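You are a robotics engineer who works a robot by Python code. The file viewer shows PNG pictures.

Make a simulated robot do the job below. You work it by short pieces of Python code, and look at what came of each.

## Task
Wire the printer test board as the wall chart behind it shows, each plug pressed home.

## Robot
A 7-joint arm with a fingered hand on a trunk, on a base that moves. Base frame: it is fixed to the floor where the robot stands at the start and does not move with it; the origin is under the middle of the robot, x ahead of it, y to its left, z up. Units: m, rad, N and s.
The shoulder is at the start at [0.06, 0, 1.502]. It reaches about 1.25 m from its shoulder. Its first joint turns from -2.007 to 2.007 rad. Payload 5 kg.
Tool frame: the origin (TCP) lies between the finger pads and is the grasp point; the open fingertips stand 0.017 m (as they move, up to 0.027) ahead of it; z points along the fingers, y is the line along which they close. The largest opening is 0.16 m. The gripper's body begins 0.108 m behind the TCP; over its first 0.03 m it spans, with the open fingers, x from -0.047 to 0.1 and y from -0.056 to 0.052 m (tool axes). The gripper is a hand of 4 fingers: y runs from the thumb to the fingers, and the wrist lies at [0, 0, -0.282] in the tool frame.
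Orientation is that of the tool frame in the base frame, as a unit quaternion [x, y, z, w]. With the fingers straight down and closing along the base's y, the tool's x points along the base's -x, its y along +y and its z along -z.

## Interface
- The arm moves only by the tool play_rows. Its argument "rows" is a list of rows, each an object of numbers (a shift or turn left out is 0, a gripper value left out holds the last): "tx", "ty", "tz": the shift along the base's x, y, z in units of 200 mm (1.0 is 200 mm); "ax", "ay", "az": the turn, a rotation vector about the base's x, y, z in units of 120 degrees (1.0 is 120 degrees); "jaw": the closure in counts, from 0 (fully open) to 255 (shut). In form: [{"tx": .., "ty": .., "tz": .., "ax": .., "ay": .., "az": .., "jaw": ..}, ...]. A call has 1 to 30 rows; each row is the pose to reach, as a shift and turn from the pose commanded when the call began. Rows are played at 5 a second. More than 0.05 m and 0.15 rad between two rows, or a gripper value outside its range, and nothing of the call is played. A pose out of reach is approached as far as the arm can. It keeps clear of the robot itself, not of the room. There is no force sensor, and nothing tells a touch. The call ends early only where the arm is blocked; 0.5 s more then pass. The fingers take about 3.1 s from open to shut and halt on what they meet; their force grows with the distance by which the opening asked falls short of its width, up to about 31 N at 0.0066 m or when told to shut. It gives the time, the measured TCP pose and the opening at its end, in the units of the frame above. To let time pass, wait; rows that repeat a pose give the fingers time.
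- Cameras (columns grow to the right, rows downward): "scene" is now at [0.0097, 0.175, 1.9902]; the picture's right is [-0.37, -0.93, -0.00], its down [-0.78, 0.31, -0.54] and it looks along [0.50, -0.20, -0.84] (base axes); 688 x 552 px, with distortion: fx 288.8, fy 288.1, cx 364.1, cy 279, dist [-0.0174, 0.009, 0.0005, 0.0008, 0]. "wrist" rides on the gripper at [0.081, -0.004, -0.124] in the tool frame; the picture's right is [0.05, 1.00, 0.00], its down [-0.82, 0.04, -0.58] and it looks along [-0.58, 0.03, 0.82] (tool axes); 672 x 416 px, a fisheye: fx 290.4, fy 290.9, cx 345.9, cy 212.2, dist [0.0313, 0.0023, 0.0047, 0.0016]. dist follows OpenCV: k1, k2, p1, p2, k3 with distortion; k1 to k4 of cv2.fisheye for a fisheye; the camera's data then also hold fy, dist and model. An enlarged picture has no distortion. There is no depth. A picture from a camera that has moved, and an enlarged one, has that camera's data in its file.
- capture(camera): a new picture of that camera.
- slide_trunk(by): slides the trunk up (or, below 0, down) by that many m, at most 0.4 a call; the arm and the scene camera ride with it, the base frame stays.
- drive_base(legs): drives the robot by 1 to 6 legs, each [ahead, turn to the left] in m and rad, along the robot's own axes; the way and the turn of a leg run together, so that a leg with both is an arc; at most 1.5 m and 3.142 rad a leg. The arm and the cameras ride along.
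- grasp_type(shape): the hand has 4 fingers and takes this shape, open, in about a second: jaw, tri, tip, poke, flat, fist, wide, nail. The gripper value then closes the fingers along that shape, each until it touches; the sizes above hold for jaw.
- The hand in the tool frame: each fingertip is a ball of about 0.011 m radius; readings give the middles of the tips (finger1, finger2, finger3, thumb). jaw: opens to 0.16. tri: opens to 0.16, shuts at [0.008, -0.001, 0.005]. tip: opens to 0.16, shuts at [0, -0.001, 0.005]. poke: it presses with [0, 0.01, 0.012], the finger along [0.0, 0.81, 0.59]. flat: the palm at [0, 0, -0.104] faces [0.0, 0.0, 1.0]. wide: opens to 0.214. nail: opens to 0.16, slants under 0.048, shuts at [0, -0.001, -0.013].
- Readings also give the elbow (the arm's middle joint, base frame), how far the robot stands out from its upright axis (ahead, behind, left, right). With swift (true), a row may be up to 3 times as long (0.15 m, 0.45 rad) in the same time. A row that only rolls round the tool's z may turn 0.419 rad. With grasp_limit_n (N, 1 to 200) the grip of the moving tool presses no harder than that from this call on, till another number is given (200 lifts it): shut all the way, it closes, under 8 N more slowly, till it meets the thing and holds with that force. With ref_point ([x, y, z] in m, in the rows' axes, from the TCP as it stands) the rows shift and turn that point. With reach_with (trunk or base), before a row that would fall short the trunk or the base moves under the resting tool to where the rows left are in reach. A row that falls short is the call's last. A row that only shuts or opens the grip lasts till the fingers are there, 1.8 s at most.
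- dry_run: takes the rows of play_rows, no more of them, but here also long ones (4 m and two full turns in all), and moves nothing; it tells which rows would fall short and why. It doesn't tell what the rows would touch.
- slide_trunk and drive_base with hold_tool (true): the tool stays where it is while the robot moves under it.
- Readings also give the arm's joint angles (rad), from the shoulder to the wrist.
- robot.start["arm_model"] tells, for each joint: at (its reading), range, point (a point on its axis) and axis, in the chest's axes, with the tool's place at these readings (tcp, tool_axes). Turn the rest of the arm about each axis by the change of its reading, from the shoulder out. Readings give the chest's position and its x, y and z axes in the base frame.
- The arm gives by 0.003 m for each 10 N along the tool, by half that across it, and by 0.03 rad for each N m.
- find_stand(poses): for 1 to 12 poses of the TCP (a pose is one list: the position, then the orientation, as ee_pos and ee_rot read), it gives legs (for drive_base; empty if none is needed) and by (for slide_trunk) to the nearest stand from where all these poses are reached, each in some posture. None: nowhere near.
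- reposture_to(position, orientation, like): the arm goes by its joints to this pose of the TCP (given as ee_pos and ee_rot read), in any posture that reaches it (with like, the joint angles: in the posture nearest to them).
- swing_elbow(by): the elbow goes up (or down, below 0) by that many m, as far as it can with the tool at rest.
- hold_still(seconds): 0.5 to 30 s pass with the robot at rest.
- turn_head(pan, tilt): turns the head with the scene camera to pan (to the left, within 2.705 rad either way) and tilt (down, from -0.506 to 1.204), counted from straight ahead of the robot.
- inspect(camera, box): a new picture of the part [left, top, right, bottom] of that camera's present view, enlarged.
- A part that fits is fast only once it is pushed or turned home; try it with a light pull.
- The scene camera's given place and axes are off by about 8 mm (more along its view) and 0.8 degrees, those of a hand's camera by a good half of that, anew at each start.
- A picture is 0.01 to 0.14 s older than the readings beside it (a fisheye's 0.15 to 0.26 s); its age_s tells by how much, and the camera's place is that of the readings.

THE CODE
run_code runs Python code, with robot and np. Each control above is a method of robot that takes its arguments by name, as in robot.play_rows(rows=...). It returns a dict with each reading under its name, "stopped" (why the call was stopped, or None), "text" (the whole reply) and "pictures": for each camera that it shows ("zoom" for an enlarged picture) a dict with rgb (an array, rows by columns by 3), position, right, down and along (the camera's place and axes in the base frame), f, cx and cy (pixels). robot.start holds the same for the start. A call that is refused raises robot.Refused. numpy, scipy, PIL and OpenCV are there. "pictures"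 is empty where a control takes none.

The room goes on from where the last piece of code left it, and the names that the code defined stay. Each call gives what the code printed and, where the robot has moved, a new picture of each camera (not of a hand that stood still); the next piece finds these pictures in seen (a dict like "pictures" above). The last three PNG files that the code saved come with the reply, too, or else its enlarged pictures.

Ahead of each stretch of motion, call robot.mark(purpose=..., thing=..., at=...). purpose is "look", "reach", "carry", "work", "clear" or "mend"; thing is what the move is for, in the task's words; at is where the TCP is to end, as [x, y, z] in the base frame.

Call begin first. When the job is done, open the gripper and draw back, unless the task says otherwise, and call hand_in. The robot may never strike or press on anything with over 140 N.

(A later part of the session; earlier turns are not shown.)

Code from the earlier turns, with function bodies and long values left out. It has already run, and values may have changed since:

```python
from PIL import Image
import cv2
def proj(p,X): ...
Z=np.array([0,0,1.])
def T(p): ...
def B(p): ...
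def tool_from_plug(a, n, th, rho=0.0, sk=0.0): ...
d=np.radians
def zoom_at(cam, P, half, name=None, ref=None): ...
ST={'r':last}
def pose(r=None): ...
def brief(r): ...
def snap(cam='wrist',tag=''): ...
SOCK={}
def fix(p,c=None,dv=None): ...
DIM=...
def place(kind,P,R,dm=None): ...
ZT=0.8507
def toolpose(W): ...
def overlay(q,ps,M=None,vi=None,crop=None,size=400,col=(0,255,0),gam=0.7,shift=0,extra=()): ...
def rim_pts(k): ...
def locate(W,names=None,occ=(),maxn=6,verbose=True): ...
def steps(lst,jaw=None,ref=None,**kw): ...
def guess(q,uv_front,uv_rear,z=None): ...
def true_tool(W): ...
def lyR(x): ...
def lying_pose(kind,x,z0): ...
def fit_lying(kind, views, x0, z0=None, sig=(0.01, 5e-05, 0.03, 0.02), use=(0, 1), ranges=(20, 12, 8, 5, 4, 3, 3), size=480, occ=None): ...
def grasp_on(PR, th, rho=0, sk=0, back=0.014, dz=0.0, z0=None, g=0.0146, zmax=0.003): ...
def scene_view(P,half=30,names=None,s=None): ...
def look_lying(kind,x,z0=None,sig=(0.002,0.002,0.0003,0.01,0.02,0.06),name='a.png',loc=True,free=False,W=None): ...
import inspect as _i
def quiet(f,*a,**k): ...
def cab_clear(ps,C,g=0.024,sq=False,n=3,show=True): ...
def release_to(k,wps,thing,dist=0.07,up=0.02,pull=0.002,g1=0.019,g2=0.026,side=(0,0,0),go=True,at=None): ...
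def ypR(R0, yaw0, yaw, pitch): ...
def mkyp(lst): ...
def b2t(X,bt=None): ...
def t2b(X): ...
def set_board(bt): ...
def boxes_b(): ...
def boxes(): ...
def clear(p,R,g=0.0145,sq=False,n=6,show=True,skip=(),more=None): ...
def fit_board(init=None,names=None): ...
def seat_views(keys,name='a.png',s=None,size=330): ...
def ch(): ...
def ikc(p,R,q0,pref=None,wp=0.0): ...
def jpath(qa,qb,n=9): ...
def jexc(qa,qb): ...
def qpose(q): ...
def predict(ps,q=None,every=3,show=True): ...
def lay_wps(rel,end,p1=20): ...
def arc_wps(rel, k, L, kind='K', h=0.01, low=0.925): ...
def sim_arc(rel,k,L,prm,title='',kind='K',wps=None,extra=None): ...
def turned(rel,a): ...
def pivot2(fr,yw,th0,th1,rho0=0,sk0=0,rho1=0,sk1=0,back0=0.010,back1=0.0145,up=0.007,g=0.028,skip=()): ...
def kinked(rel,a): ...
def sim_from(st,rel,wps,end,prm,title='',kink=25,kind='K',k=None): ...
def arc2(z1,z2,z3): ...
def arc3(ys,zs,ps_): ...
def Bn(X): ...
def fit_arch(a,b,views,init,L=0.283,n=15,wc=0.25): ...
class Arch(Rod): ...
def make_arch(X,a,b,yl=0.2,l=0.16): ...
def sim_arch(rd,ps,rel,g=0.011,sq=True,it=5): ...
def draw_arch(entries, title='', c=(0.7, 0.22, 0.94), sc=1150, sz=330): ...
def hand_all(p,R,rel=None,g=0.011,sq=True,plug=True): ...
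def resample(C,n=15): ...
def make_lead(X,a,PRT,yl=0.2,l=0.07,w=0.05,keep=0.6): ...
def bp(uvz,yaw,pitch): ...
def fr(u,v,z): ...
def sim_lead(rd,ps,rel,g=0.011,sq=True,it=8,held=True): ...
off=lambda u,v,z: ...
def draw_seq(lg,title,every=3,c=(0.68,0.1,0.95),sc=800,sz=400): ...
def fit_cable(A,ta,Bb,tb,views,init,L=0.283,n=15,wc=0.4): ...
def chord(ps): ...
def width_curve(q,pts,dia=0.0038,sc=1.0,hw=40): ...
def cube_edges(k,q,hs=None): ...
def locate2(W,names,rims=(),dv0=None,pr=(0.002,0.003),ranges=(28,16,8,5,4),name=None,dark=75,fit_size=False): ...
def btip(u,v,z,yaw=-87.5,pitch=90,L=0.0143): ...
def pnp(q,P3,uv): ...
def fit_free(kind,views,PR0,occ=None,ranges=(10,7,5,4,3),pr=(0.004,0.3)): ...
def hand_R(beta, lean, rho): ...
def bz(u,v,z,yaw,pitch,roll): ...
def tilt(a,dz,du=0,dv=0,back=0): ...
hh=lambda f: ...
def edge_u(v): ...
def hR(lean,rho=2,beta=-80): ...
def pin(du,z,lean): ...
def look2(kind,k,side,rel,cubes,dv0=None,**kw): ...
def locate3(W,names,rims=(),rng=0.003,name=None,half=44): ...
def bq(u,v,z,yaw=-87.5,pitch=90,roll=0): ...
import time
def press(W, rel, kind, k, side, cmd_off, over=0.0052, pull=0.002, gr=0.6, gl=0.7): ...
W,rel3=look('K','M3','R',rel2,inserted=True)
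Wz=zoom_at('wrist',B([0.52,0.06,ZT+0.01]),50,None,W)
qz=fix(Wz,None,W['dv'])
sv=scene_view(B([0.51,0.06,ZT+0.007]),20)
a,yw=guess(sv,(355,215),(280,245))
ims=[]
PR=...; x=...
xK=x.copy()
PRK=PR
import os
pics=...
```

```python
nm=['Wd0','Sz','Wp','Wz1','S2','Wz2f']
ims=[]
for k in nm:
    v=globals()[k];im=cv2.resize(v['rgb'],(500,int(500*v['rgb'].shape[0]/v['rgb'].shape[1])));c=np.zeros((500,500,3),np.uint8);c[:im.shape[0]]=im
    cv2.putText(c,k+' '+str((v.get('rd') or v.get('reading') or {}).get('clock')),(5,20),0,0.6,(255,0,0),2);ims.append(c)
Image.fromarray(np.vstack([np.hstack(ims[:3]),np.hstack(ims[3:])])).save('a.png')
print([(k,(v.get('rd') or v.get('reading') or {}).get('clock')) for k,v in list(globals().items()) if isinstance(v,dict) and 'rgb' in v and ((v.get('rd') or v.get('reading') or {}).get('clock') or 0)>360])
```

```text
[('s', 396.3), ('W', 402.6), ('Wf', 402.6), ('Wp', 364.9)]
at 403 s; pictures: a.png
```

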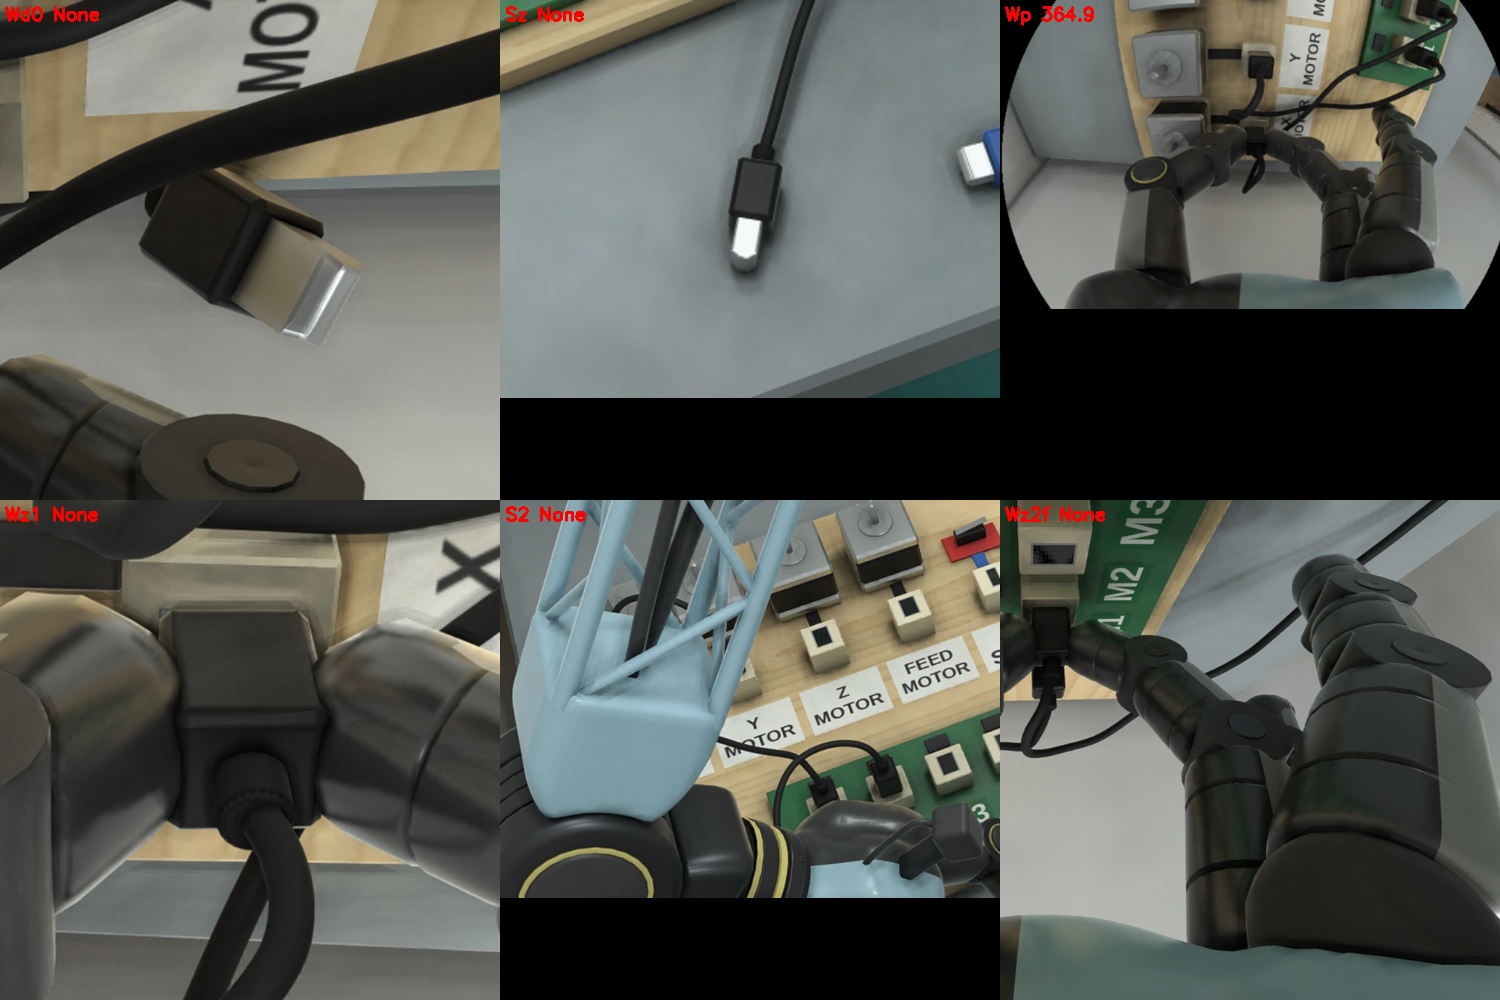

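```python
sv2=scene_view(B([0.57,0.14,0.9]),45)
Image.fromarray(sv2['rgb']).save('a.png')
Wz3=zoom_at('wrist',B([0.57,0.16,0.91]),130,None,W);qz3=fix(Wz3,None,W['dv']);Image.fromarray(Wz3['rgb']).save('b.png')
```

```text
scene ['ZM', 'FM', 'HEAT', 'S3', 'P1', 'P2'] [-0.03 -0.   -0.26  0.18  0.21  0.04]
at 403 s; pictures: a.png, b.png
```

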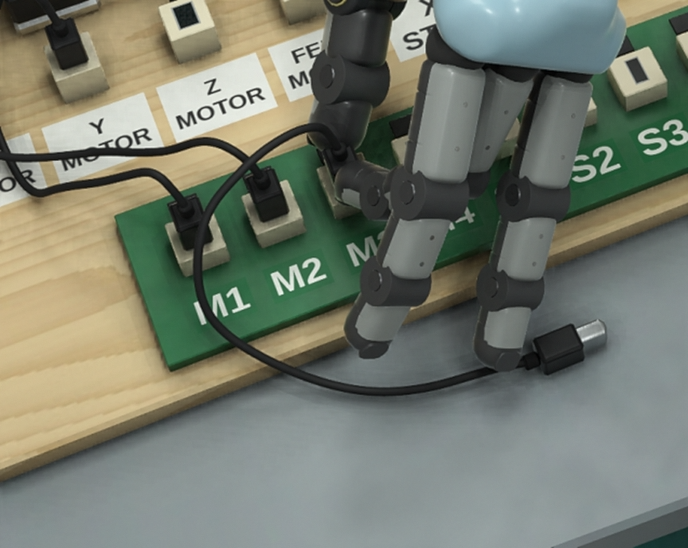

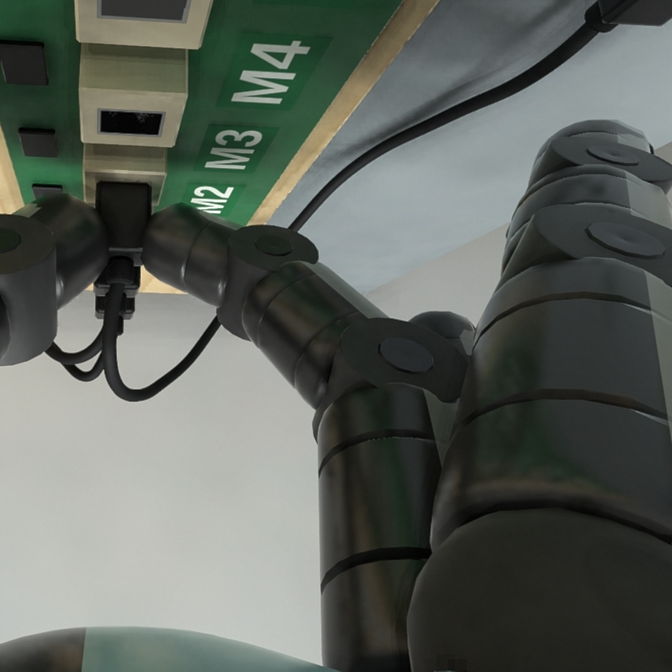

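```python
pa=[(335,138),(318,127),(290,133),(262,152),(235,180),(212,210),(200,250),(200,290),(218,325),(260,355),(310,379),(370,391),(430,386),(480,374)]
pb=[(115,295),(111,330),(112,370),(132,396),(160,383),(195,350),(213,325),(298,224),(330,188),(380,152),(440,122),(500,95),(545,68),(580,38)]
A=SOCK['M3']+[0,0,0.026];Bb=T(PRK[0]-PRK[1][:,0]*0.026)
C=fit_cable(A,np.array([0,0,1.]),Bb,T(PRK[1][:,0]),[(sv2,pa),(qz3,pb)],[A,(0.62,0.15,0.95),(0.59,0.2,0.93),(0.54,0.2,0.885),(0.515,0.14,0.86),Bb],L=0.277)
print(np.round(C,3));CK=C
THR=0.0129
def thumb_pose(c,R,g): # tool pose that puts the thumb tip's middle at table point c
    return B(c)-R@np.array([0,-g/2-0.0139,0.0042]),R
mid_=T(PRK[0]-PRK[1][:,0]*0.0105);print(mid_,'edge',edge_u(0.06))
for th in(35,40,45,50):
    gR=tool_from_plug(B([np.cos(d(-87)),np.sin(d(-87)),0]),Z,d(th),0,0)
    for du,z in((-0.0025,0.0262),(-0.028,0.023)):
        tp=thumb_pose([mid_[0]+du,mid_[1],ZT+z],gR,0.026);print(th,du,end=' ');clear(*tp,0.026,False,n=4);cab_clear([tp],C,0.026)
    PRf=lying_pose('K',[xK[0]-0.0136,xK[1],0,xK[3],0,0],ZT);gp=grasp_on(PRf,d(th),0,0,back=0.0155);clear(*gp,0.024,False,n=5)
```

```text
cost 8.9
[[0.625 0.125 0.913]
 [0.626 0.134 0.931]
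 [0.621 0.152 0.939]
 [0.612 0.169 0.939]
 [0.603 0.185 0.931]
 [0.591 0.196 0.92 ]
 [0.578 0.201 0.905]
 [0.566 0.196 0.89 ]
 [0.556 0.184 0.877]
 [0.548 0.171 0.865]
 [0.538 0.155 0.858]
 [0.531 0.136 0.856]
 [0.525 0.117 0.858]
 [0.521 0.098 0.86 ]
 [0.52  0.078 0.859]]
[0.5206 0.0627 0.8585] edge 0.5646842592592592
35 -0.0025    [(13.4, 'thtip', 'table'), (13.6, 'wj', 'leftwall'), (14.5, 'f2tip', 'table'), (22.6, 'f3pip', 'table')]
  cable [(np.float64(8.8), 0, 'thtip', [0.52, 0.078, 0.859])]
35 -0.028    [(10.2, 'thtip', 'table'), (11.3, 'f2tip', 'table'), (13.6, 'wj', 'leftwall'), (35.2, 'thpip', 'board')]
  cable [(np.float64(12.1), 0, 'thdip', [0.52, 0.082, 0.859])]
  pinch over axis mm 5.3, finger3 over table mm -12.5, hand elevation 35
   [(0.1, 'thtip', 'table'), (1.2, 'f2tip', 'table'), (5.5, 'thpip', 'pcb'), (6.4, 'f3pip', 'table'), (6.5, 'thm', 'board')]
40 -0.0025    [(13.4, 'thtip', 'table'), (14.3, 'f2tip', 'table'), (26.7, 'thpip', 'board'), (27.6, 'thpip', 'pcb')]
  cable [(np.float64(8.8), 0, 'thtip', [0.52, 0.078, 0.859])]
40 -0.028    [(10.2, 'thtip', 'table'), (11.1, 'f2tip', 'table'), (28.8, 'wj', 'leftwall'), (37.8, 'thpip', 'board')]
  cable [(np.float64(13.4), 0, 'thdip', [0.52, 0.082, 0.859])]
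  pinch over axis mm 5.2, finger3 over table mm -9.7, hand elevation 40
   [(0.1, 'thtip', 'table'), (1.0, 'f2tip', 'table'), (8.0, 'thm', 'board'), (8.9, 'thpip', 'pcb'), (12.8, 'f3pip', 'table')]
45 -0.0025    [(13.4, 'thtip', 'table'), (14.2, 'f2tip', 'table'), (27.6, 'thdip', 'board'), (30.6, 'thpip', 'pcb')]
  cable [(np.float64(8.8), 0, 'thtip', [0.52, 0.078, 0.859])]
45 -0.028    [(10.2, 'thtip', 'table'), (11.0, 'f2tip', 'table'), (40.3, 'thpip', 'board'), (44.1, 'f3pip', 'table')]
  cable [(np.float64(14.6), 0, 'thdip', [0.52, 0.082, 0.859])]
  pinch over axis mm 5.1, finger3 over table mm -6.9, hand elevation 45
   [(0.1, 'thtip', 'table'), (0.9, 'f2tip', 'table'), (9.4, 'thdip', 'board'), (12.1, 'thpip', 'pcb'), (19.0, 'f3m', 'table')]
50 -0.0025    [(13.5, 'thtip', 'table'), (14.1, 'f2tip', 'table'), (28.3, 'thdip', 'board'), (33.4, 'thpip', 'pcb')]
  cable [(np.float64(8.9), 0, 'thtip', [0.52, 0.078, 0.859])]
50 -0.028    [(10.3, 'thtip', 'table'), (10.9, 'f2tip', 'table'), (42.8, 'thpip', 'board'), (48.1, 'thpip', 'pcb')]
  cable [(np.float64(15.8), 0, 'thdip', [0.52, 0.082, 0.859])]
  pinch over axis mm 5.1, finger3 over table mm -3.9, hand elevation 50
   [(0.2, 'thtip', 'table'), (0.8, 'f2tip', 'table'), (9.9, 'thdip', 'board'), (15.2, 'thpip', 'pcb'), (22.3, 'f3m', 'table')]
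at 403 s; pictures: none, as the robot has not moved
```

```python
gR=tool_from_plug(B([np.cos(d(-87)),np.sin(d(-87)),0]),Z,d(40),0,0)
c0=T(PRK[0]-PRK[1][:,0]*0.009)
tp=thumb_pose([c0[0]-0.0025,c0[1],ZT+0.0277+0.005],gR,0.026)
p0,R0=pose()
def Rel(th,yaw=-87): return tool_from_plug(B([np.cos(d(yaw)),np.sin(d(yaw)),0]),Z,d(th),0,0)
wps=[(B([0.575,0.05,0.985]),Rel(100)),(B([0.515,0.045,0.945]),Rel(65)),(tp[0]+B([0,-0.002,0.02]),Rel(44)),tp]
ps=release_to('M3',wps,'feed motor plug',dist=0.055,up=0.02,go=False)
o=cab_clear(ps[3:],CK,0.026,n=4);predict(ps)
gp=grasp_on(lying_pose('K',[xK[0]-0.0136,xK[1],0,xK[3],0,0],ZT),d(40),0,0,back=0.0155);cab_clear([gp],CK[:11],0.024)
```

```text
min clearance [((15.5, 'thtip', 'bootM3'), 0), ((19.9, 'thtip', 'table'), 16), ((19.9, 'thtip', 'table'), 17)]
  wrist max z near shelf None max u 0.638 max v 0.279
21 rows True
  cable [(np.float64(14.9), 16, 'thtip', [0.52, 0.078, 0.859]), (np.float64(14.9), 17, 'thtip', [0.52, 0.078, 0.859]), (np.float64(16.9), 0, 'thtip', [0.626, 0.127, 0.921]), (np.float64(20.9), 15, 'thtip', [0.52, 0.078, 0.859])]
0 [ 1.03  1.29  1.08  2.22 -0.94  0.49 -2.59] [ 0.43 -0.4   1.37] 
3 [ 1.08  1.28  1.13  2.23 -0.9   0.55 -2.61] [ 0.41 -0.41  1.38] 
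6 [ 1.09  1.05  1.19  2.29 -0.9   0.61 -2.5 ] [ 0.39 -0.37  1.49] 
9 [ 0.9   0.74  1.08  2.42 -1.05  0.58 -2.18] [ 0.4  -0.25  1.6 ] 
12 [ 0.55  0.66  0.9   2.48 -1.27  0.74 -1.75] [ 0.45 -0.14  1.63] 
15 [ 0.19  0.79  0.76  2.46 -1.34  1.04 -1.43] [ 0.53 -0.04  1.58] 
18 [-0.1   1.02  0.62  2.33 -1.29  1.3  -1.26] [0.59 0.07 1.48] 
20 [-0.12  1.05  0.6   2.31 -1.28  1.32 -1.25] [0.59 0.08 1.47] 
  elbow max v 0.08 max u 0.59  min q6 0.49  q7 -2.64..-1.25  q5 -1.34..-0.84
  pinch over axis mm 5.2, finger3 over table mm -9.7, hand elevation 40
  cable [(np.float64(25.2), 0, 'body', [0.568, 0.197, 0.892])]
at 403 s; pictures: scene, wrist
```

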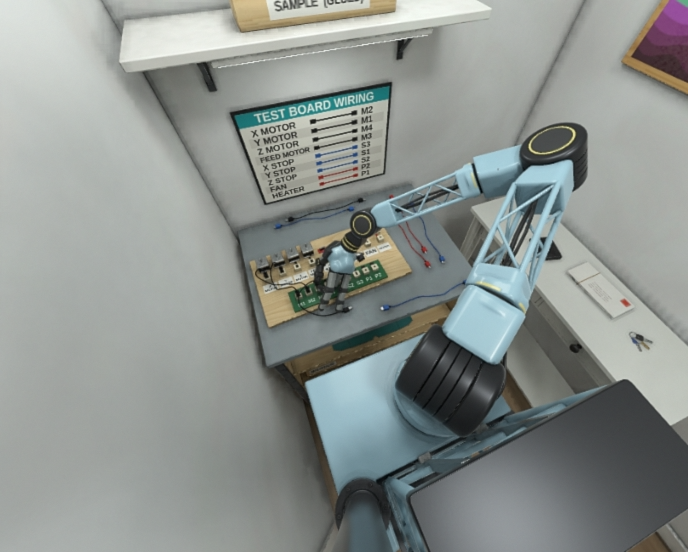

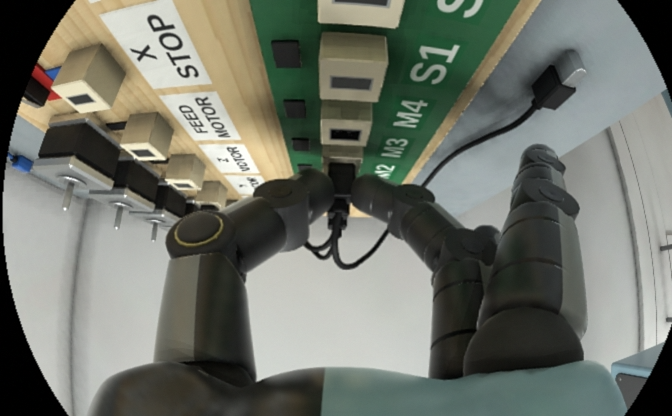

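```python
release_to('M3',wps,'feed motor plug',dist=0.055,up=0.02)
time.sleep(0.4)
W,x2,PR2=look_lying('K',xK)
P,R=true_tool(W);ft=np.array(W['rd']['fingertips']);print('thumb',T(P+R@ft[3]),'f2',T(P+R@ft[1]),ft)
seat_views(['M1','M2','M3','YM','XM'],'b.png')
```

```text
min clearance [((15.5, 'thtip', 'bootM3'), 0), ((19.9, 'thtip', 'table'), 16), ((19.9, 'thtip', 'table'), 17)]
  wrist max z near shelf None max u 0.638 max v 0.279
21 rows True
t 404.2 stop None uvz [0.6257 0.0893 0.9684] gap 0.0264 q [1.145, 1.25, 1.21, 2.238, -0.845, 0.611, -2.634] elbow [ 0.38 -0.42  1.39] chest z 1.2513
 err mm [-0.7  3.7  1.5] rot [ 0.0027 -0.0069 -0.0011]
t 407.8 stop None uvz [0.4915 0.0637 0.8854] gap 0.0264 q [-0.148, 1.042, 0.581, 2.307, -1.281, 1.299, -1.248] elbow [0.59 0.09 1.47] chest z 1.2529
 err mm [ 0.3  0.8 -0.7] rot [-0.0026 -0.0005  0.0054]
cam  M4:27/0.10 S1:24/0.11 S2:25/0.12 S3:25/0.05 P1:22/0.10 XS:6/1.63 dv [ 0.71  0.45 -0.02 -0.44 -1.32 -0.26] sd [0.34 0.32 0.3 ]
search 0.39 (next 0.38) [ -2.2   1.3  -0.1   0.1  18.8 103.3]
search 0.30 (next -) [ 0.4  0.5 -0.1 16.8 10.8 49.6]
plug front [0.5195 0.0539 0.8584] yaw,pitch,roll [-85.5  -6.8  92.4] lift mm -2.1
thumb [0.5158 0.0618 0.8842] f2 [0.4677 0.0579 0.8827] [[ 0.0302  0.1209 -0.0115]
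 [-0.0003  0.0232  0.0058]
 [-0.0298  0.1241 -0.0154]
 [ 0.     -0.025   0.0041]]
at 408 s; pictures: scene, wrist, a.png, b.png
```

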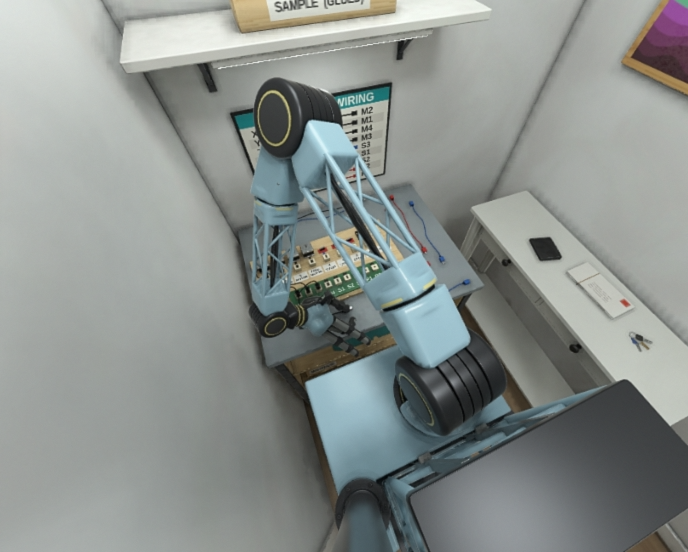

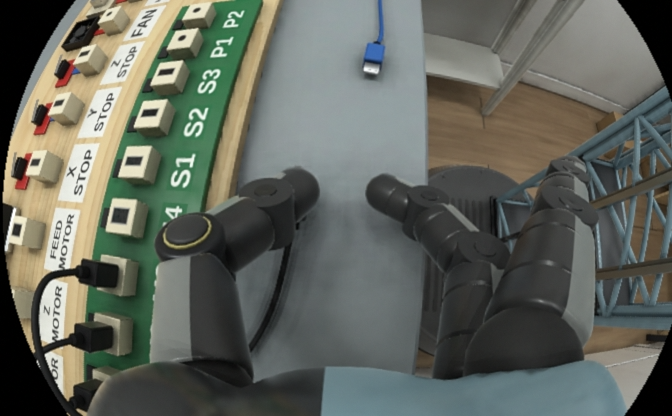

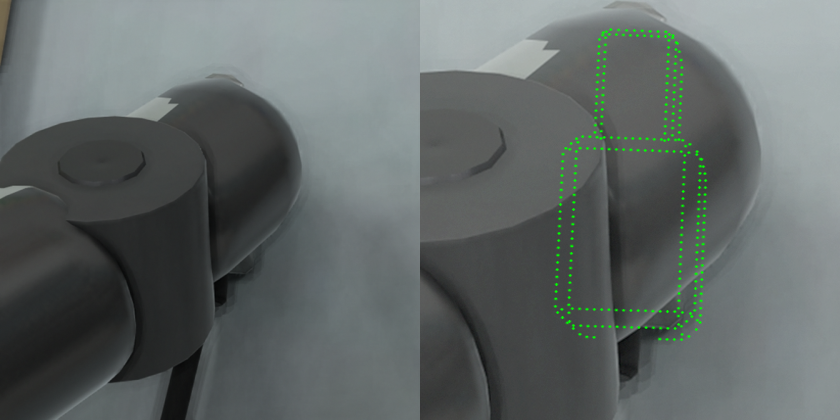

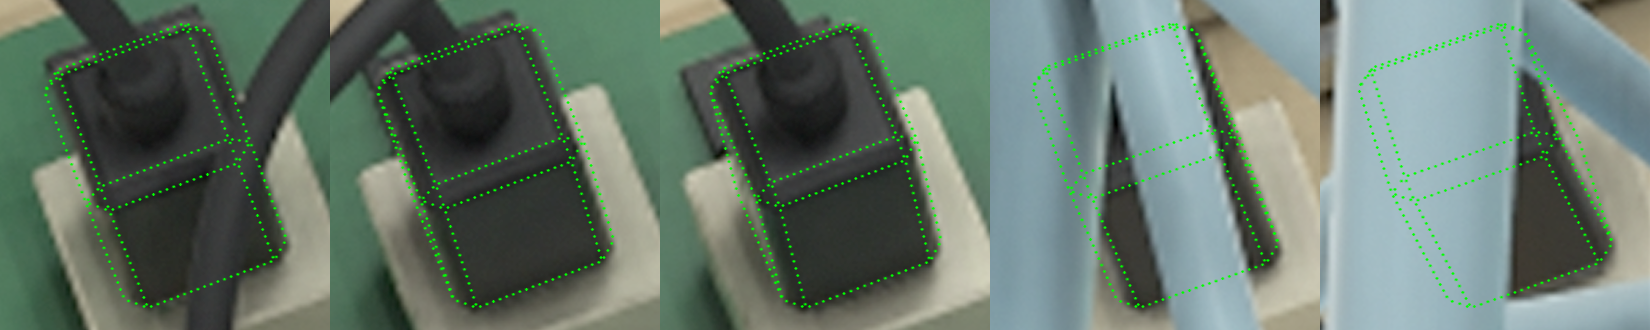

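```python
sv=scene_view(B([0.515,0.06,ZT+0.015]),16)
th_c=P+R@ft[3]
im=overlay(sv,place('K',*PRK),size=600,crop=260)
Image.fromarray(np.hstack([im,overlay(fix(W['z'],None,W['dv']),place('K',*PRK),size=600)])).save('a.png')
uv=proj(sv,th_c);raw=sv['rgb'].copy();r_=sv['f']*0.0129/np.linalg.norm(th_c-sv['position']);cv2.circle(raw,tuple(int(x) for x in uv),int(r_),(255,0,0),1);Image.fromarray(raw).save('b.png')
```

```text
scene ['ZM', 'FM', 'XS', 'M4', 'S1', 'S2', 'P2'] [-0.02 -0.04 -0.16  0.09  0.07 -0.12]
at 408 s; pictures: a.png, b.png
```

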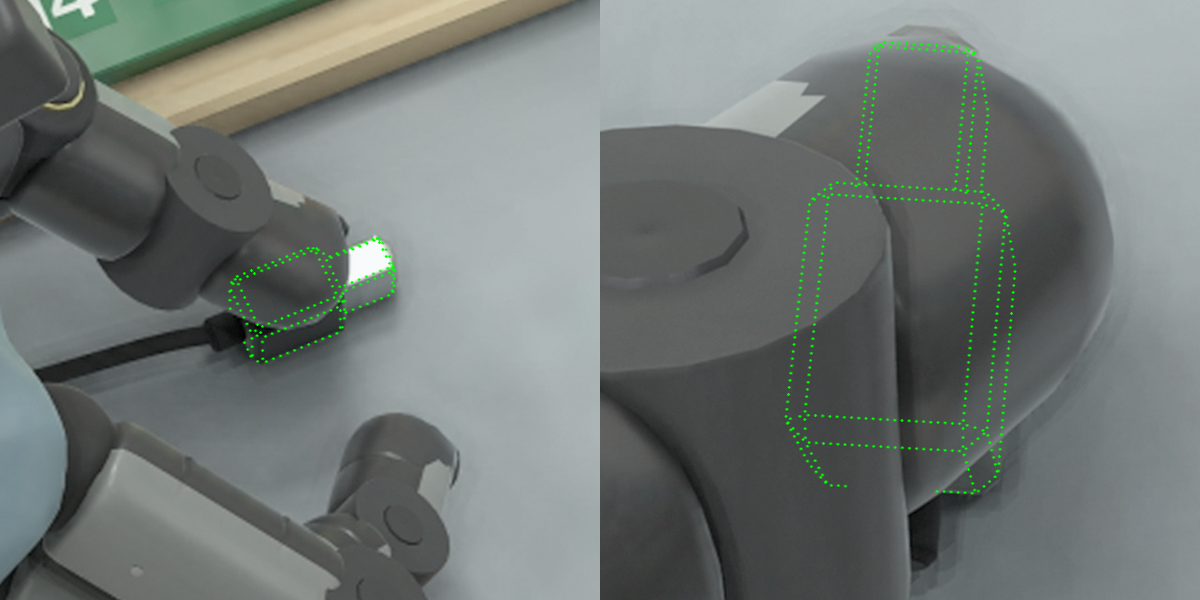

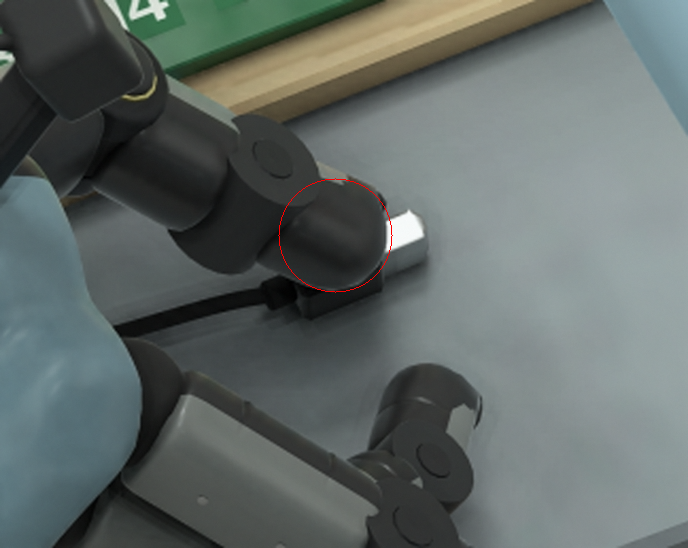

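```python
tc=T(th_c);uc=T(PRK[0]-PRK[1][:,0]*0.009)[0]
seq=[(0.002,0.0305),(0.002,0.0267),(0.002,0.0262),(0.0055,0.0267),(0.009,0.0271),(0.013,0.0273),(0.017,0.027),(0.021,0.026),(0.025,0.0246),(0.0272,0.0238),(0.0272,0.0238)]
robot.mark(purpose='work',thing='roll the feed motor plug flat',at=list(pose()[0]+B([uc-0.0272-tc[0],0,ZT+0.0238-tc[2]])))
steps([(uc-a-tc[0],-0.001*min(1,i/2),ZT+z-tc[2]) for i,(a,z) in enumerate(seq)])
time.sleep(0.3)
W=snap();locate(W);P,R=true_tool(W);ft=np.array(W['rd']['fingertips']);print('thumb',T(P+R@ft[3])-[0,0,ZT],ft[3])
sv=scene_view(B([0.505,0.06,ZT+0.015]),16);Image.fromarray(sv['rgb']).save('b.png')
Wz=zoom_at('wrist',B([0.507,0.055,ZT+0.01]),56,'a.png',W)
```

```text
t 410.0 stop None uvz [0.4684 0.0638 0.876 ] gap 0.0245 q [-0.168, 1.066, 0.581, 2.337, -1.293, 1.288, -1.183] elbow [0.59 0.1  1.46] chest z 1.2519
cam  M4:14/0.02 dv [ 0.41 -1.81  0.31  0.98  0.41  1.18] sd [0.79 0.39 0.72]
thumb [0.4938 0.0599 0.0235] [ 0.     -0.025   0.0041]
scene ['ZM', 'FM', 'XS', 'ZS', 'M4', 'S1', 'S2', 'P1'] [ 0.08 -0.06  0.08  0.12  0.22  0.25]
at 410 s; pictures: scene, wrist, b.png, a.png
```

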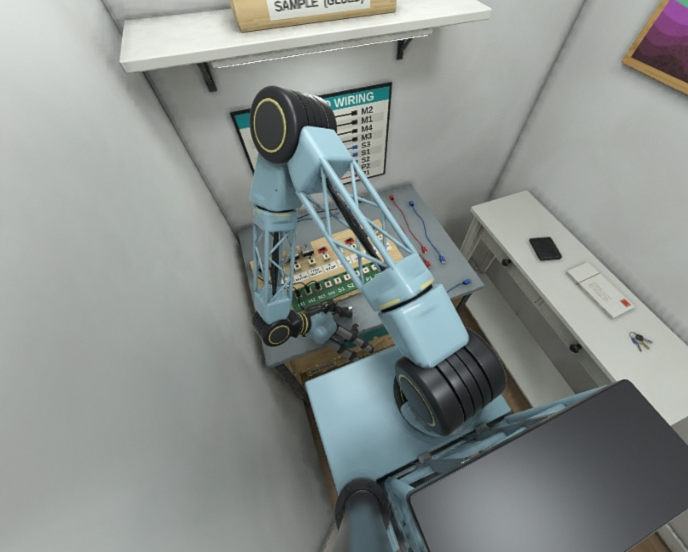

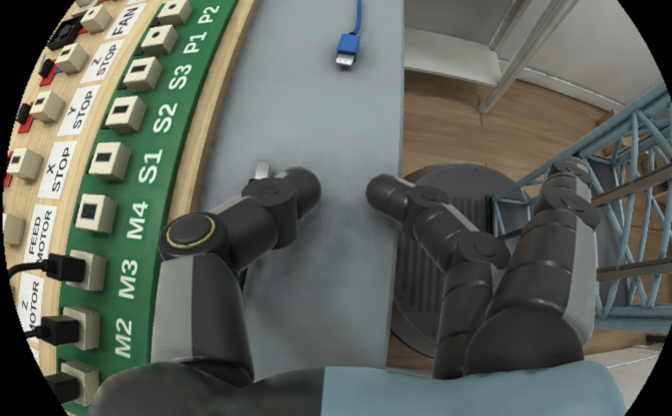

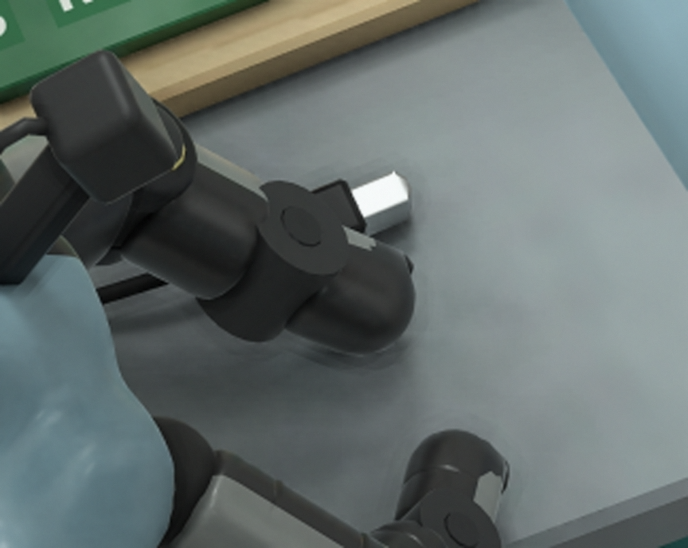

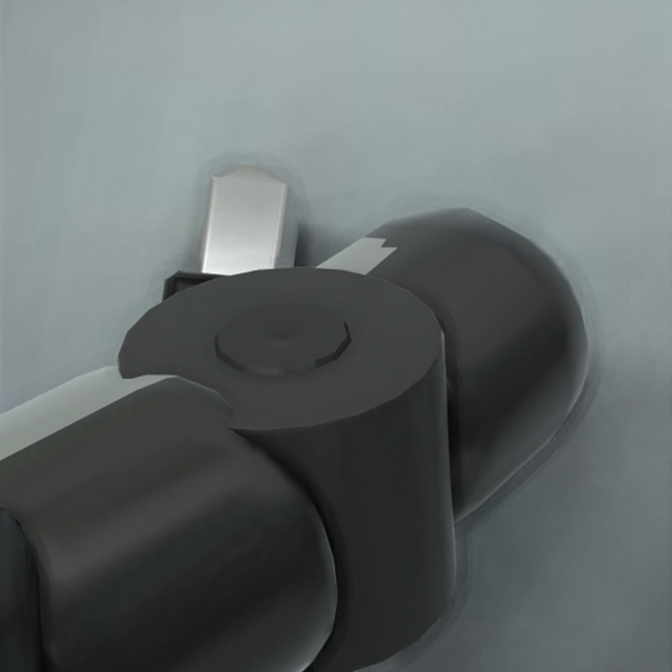

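```python
W['dv']=np.array([0.71,0.45,-0.02,-0.44,-1.32,-0.26])/1000
qz=fix(Wz,None,W['dv'])
Image.fromarray(np.hstack([overlay(v_,place('K',*PRK),size=600,crop=c_) for v_,c_ in((sv,200),(qz,230))])).save('a.png')
```

```text
at 410 s; pictures: a.png
```

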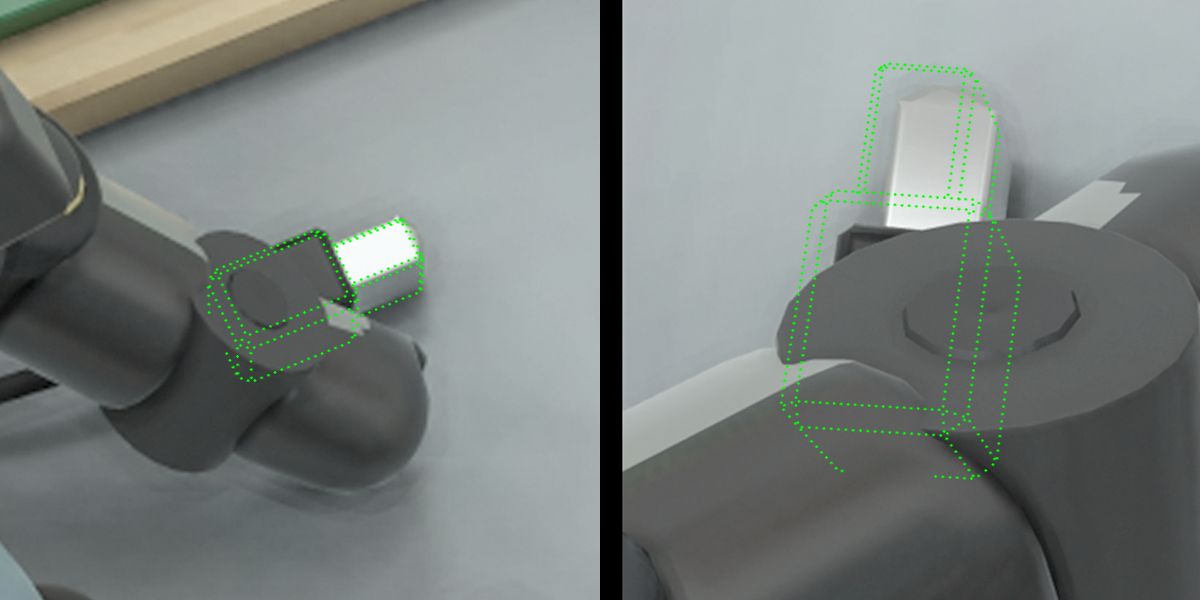

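```python
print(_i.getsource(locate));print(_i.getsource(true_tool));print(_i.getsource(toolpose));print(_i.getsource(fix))
W=snap();locate(W);P,R=true_tool(W);ft=np.array(W['rd']['fingertips']);print('thumb',T(P+R@ft[3])-[0,0,ZT],ft[3])
print(T(toolpose(W)[0]),T(pose()[0]))
```

```text
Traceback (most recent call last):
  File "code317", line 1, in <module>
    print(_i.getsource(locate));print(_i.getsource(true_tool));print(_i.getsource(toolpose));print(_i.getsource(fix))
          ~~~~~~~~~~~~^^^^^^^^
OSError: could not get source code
at 410 s; pictures: none, as the robot has not moved
```

```python
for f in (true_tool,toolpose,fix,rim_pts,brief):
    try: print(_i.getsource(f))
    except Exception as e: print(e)
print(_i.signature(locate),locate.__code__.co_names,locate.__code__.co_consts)
W=snap();locate(W);P,R=true_tool(W);ft=np.array(W['rd']['fingertips']);print('thumb',T(P+R@ft[3])-[0,0,ZT],ft[3])
print(T(toolpose(W)[0]),T(pose()[0]))
Wz=zoom_at('wrist',B(SOCK['S1']),110,None,W);q=fix(Wz,None,W['dv']);raw=Wz['rgb'].copy()
for k in('M4','S1','S2','S3'):
    for pt in proj(q,rim_pts(k)[0]): cv2.circle(raw,tuple((pt*16).astype(int).tolist()),12,(255,0,0),-1,cv2.LINE_AA,4)
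Image.fromarray(raw).save('a.png')
```

```text
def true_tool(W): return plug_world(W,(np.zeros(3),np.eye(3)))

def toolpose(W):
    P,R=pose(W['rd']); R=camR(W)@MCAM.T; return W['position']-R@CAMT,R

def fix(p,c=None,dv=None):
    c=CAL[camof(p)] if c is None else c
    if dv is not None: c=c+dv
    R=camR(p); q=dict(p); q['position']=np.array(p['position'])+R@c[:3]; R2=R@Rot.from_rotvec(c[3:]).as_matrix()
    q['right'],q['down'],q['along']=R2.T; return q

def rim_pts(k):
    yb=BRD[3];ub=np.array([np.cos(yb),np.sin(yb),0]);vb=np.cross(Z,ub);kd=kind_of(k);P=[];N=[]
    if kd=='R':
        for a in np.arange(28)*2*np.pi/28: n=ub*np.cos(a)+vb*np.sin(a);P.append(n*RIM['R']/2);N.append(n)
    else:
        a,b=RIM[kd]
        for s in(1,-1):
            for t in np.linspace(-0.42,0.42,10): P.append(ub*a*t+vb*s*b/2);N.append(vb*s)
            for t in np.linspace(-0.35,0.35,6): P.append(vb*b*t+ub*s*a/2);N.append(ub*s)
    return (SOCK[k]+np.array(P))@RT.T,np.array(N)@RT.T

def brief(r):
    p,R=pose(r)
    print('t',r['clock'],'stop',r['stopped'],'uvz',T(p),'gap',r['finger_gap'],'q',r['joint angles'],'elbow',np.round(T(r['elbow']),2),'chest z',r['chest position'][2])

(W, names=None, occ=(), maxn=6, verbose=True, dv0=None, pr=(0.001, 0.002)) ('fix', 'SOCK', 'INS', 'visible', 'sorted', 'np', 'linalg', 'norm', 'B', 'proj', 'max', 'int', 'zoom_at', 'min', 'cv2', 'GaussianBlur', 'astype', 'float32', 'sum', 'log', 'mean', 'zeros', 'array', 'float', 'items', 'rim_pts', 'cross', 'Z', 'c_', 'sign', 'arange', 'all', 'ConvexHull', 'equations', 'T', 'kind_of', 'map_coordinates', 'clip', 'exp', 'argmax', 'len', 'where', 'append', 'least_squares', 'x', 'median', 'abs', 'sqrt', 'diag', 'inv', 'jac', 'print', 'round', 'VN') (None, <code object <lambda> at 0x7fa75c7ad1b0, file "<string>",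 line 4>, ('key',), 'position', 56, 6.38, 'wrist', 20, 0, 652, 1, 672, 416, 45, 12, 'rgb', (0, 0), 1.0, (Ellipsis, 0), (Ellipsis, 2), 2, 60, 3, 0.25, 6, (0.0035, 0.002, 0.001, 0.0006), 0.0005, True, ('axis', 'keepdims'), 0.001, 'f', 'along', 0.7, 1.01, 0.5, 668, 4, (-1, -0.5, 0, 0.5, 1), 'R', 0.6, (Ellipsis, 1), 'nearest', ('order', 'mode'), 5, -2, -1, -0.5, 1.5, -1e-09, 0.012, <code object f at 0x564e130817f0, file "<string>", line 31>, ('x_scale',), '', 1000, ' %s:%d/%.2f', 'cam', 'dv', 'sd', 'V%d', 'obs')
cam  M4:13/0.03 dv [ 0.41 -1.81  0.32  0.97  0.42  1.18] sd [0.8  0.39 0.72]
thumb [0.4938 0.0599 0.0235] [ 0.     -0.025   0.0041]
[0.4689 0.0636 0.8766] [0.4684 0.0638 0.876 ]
at 410 s; pictures: a.png
```

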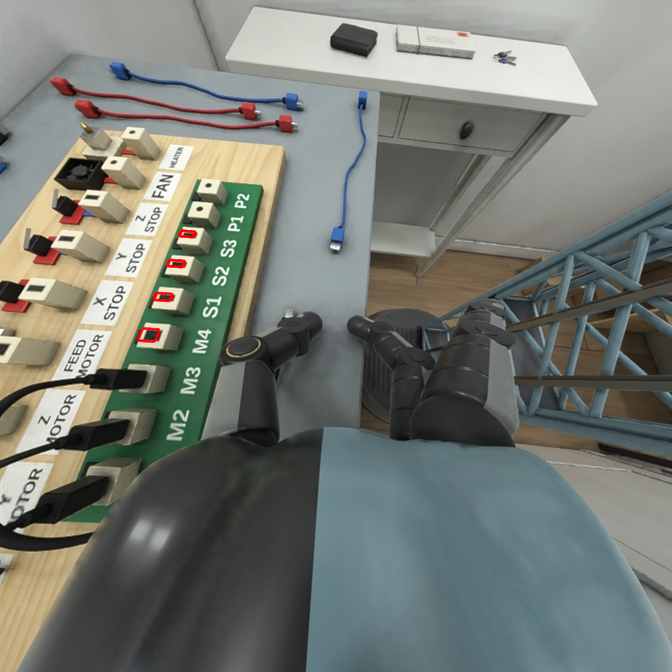

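```python
locate(W,dv0=np.array([-0.0019,-0.0029,0,0,0,0]),pr=(0.003,0.005));P,R=true_tool(W);print('thumb',T(P+R@ft[3])-[0,0,ZT])
ims=[]
for k in('M4','S1','S2','S3'):
    z_=zoom_at('wrist',B(SOCK[k]),56,None,W);q=fix(z_,None,W['dv']);raw=z_['rgb'].copy()
    for pt in proj(q,rim_pts(k)[0]): cv2.circle(raw,tuple((pt*16).astype(int).tolist()),12,(255,0,0),-1,cv2.LINE_AA,4)
    ims.append(raw[136:536,136:536])
Image.fromarray(np.hstack(ims)).save('a.png')
raw=sv['rgb'].copy()
for i_,rr in((3,0.0129),(1,0.0107)):
    c_=P+R@ft[i_];uv=proj(sv,c_);r_=sv['f']*rr/np.linalg.norm(c_-sv['position']);cv2.circle(raw,tuple(int(x*16) for x in uv),int(r_*16),(255,0,0),1,cv2.LINE_AA,4)
Image.fromarray(raw).save('b.png')
```

```text
cam  M4:13/0.24 S1:26/0.06 S2:22/0.13 S3:27/0.13 P1:19/0.10 YS:11/0.15 dv [-2.27 -1.82 -2.75  0.3   8.15  4.25] sd [0.27 0.31 0.27]
thumb [0.4953 0.0608 0.0262]
at 410 s; pictures: a.png, b.png
```

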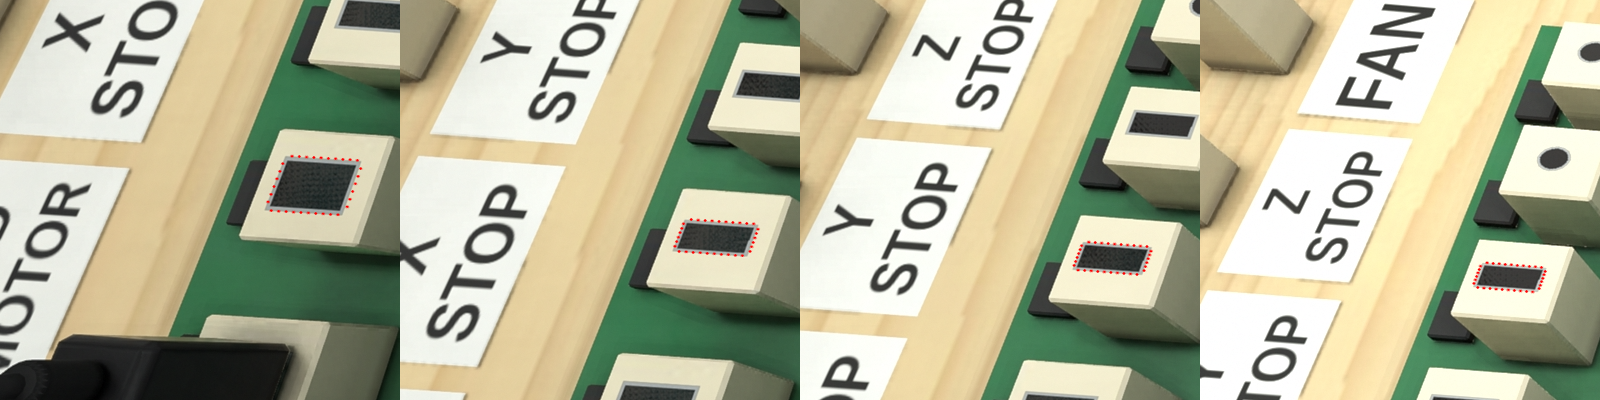

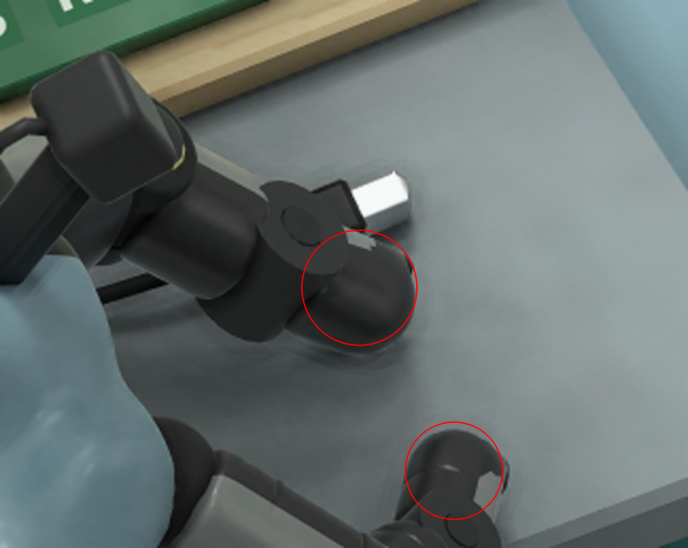

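```python
def wlocate(W=None,**kw):
    W=W or snap();best=None
    for d0 in [(0,0,0),(-0.002,-0.002,0),(0.002,-0.002,0),(-0.002,0.002,0),(0.002,0.002,0)][:1]:
        pass
    return W
tc=np.array([0.4947,0.0604,ZT+0.0251])
robot.mark(purpose='mend',thing='roll the feed motor plug flat',at=list(pose()[0]+B([uc-0.001-tc[0],0,ZT+0.0255-tc[2]])))
seq=[(0.024,0.031),(0.013,0.0345),(0.002,0.033),(0.0005,0.0285),(0.0005,0.0258),(0.0005,0.0258)]
r=steps([(uc-a-tc[0],0,ZT+z-tc[2]) for a,z in seq]);print(r['fingertips'])
time.sleep(0.3)
W=snap();locate(W,pr=(0.002,0.004));P,R=true_tool(W);ft=np.array(W['rd']['fingertips']);print('thumb',T(P+R@ft[3])-[0,0,ZT],ft[3])
sv=scene_view(B([0.515,0.06,ZT+0.015]),16);raw=sv['rgb'].copy()
for i_,rr in((3,0.0129),(1,0.0107)):
    c_=P+R@ft[i_];uv=proj(sv,c_);r_=sv['f']*rr/np.linalg.norm(c_-sv['position']);cv2.circle(raw,tuple(int(x*16) for x in uv),int(r_*16),(255,0,0),1,cv2.LINE_AA,4)
Image.fromarray(np.hstack([raw,overlay(sv,place('K',*PRK),size=548,crop=150)])).save('a.png')
```

```text
t 411.7 stop None uvz [0.4948 0.0626 0.8811] gap 0.0263 q [-0.147, 1.052, 0.578, 2.302, -1.295, 1.309, -1.23] elbow [0.6  0.09 1.47] chest z 1.2523
[[0.0302, 0.1227, -0.0121], [-0.0003, 0.0232, 0.0058], [-0.0298, 0.1241, -0.0154], [-0.0001, -0.0247, 0.003]]
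cam  M4:19/0.15 S1:24/0.02 S2:21/0.15 S3:24/0.13 P1:20/0.09 XS:13/0.20 dv [-1.68  0.03 -2.05  1.82 12.85 -4.27] sd [0.25 0.47 0.43]
thumb [0.5191 0.0601 0.0312] [-0.0001 -0.0247  0.003 ]
scene ['ZM', 'FM', 'XS', 'M4', 'S1', 'S2', 'P2'] [ 0.01 -0.03 -0.16  0.09  0.15 -0.04]
at 412 s; pictures: scene, wrist, a.png
```

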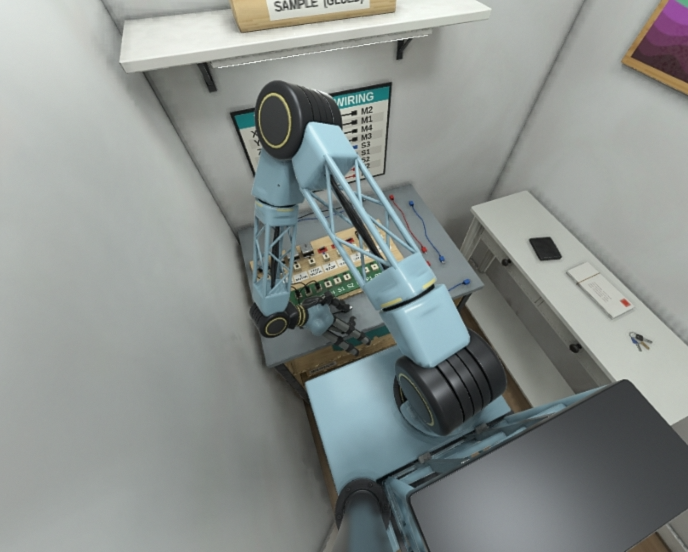

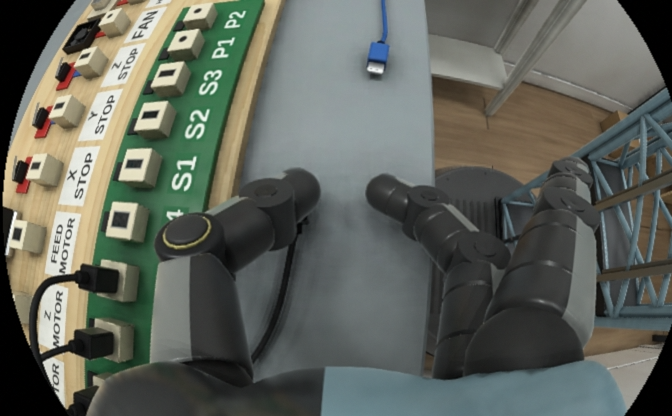

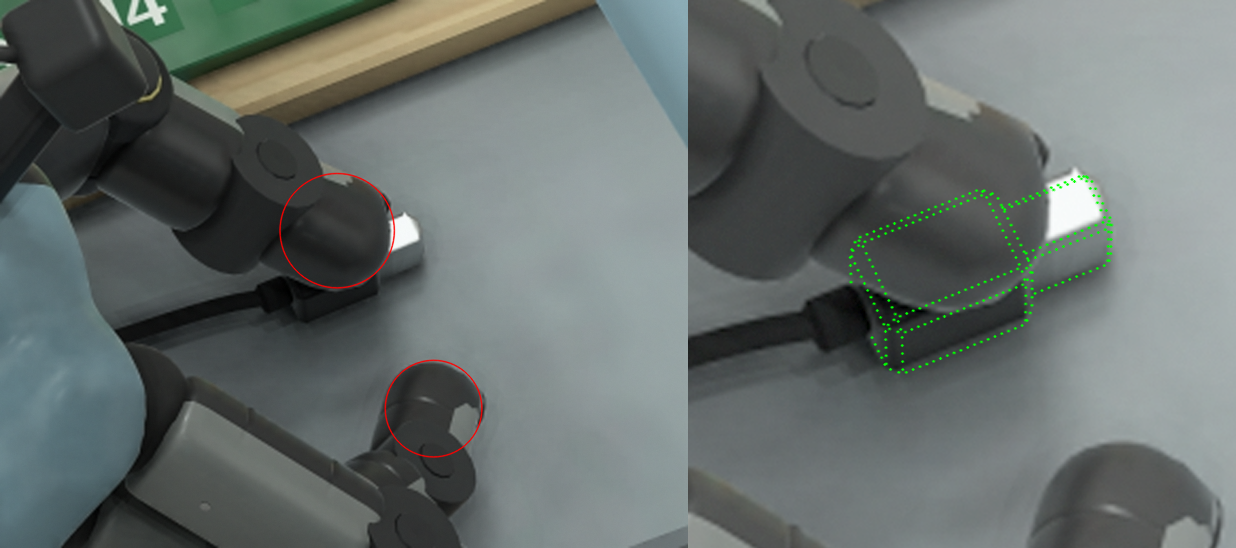

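```python
def tview(name='a.png',c=(0.51,0.06,ZT+0.012)):
    global sv,W
    time.sleep(0.3);W=snap();P,R=toolpose(W);ft=np.array(W['rd']['fingertips']);print('thumb (reading)',T(pose()[0]+pose()[1]@ft[3])-[0,0,ZT],ft[3])
    sv=quiet(scene_view,B(c),14);wz=zoom_at('wrist',B(c),56,None,W)
    Image.fromarray(np.hstack([cv2.resize(sv['rgb'],(844,672)),wz['rgb']])).save(name)
steps([(-0.002,0,0.0025),(-0.006,0,0.0033),(-0.010,0,0.0038),(-0.013,0,0.004),(-0.013,0,0.004)]);tview()
```

```text
t 413.2 stop None uvz [0.4822 0.0631 0.8826] gap 0.0256 q [-0.152, 1.051, 0.585, 2.325, -1.292, 1.3, -1.211] elbow [0.59 0.09 1.47] chest z 1.2522
thumb (reading) [0.5074 0.0611 0.0296] [ 0.0002 -0.025   0.0043]
at 414 s; pictures: scene, wrist, a.png
```

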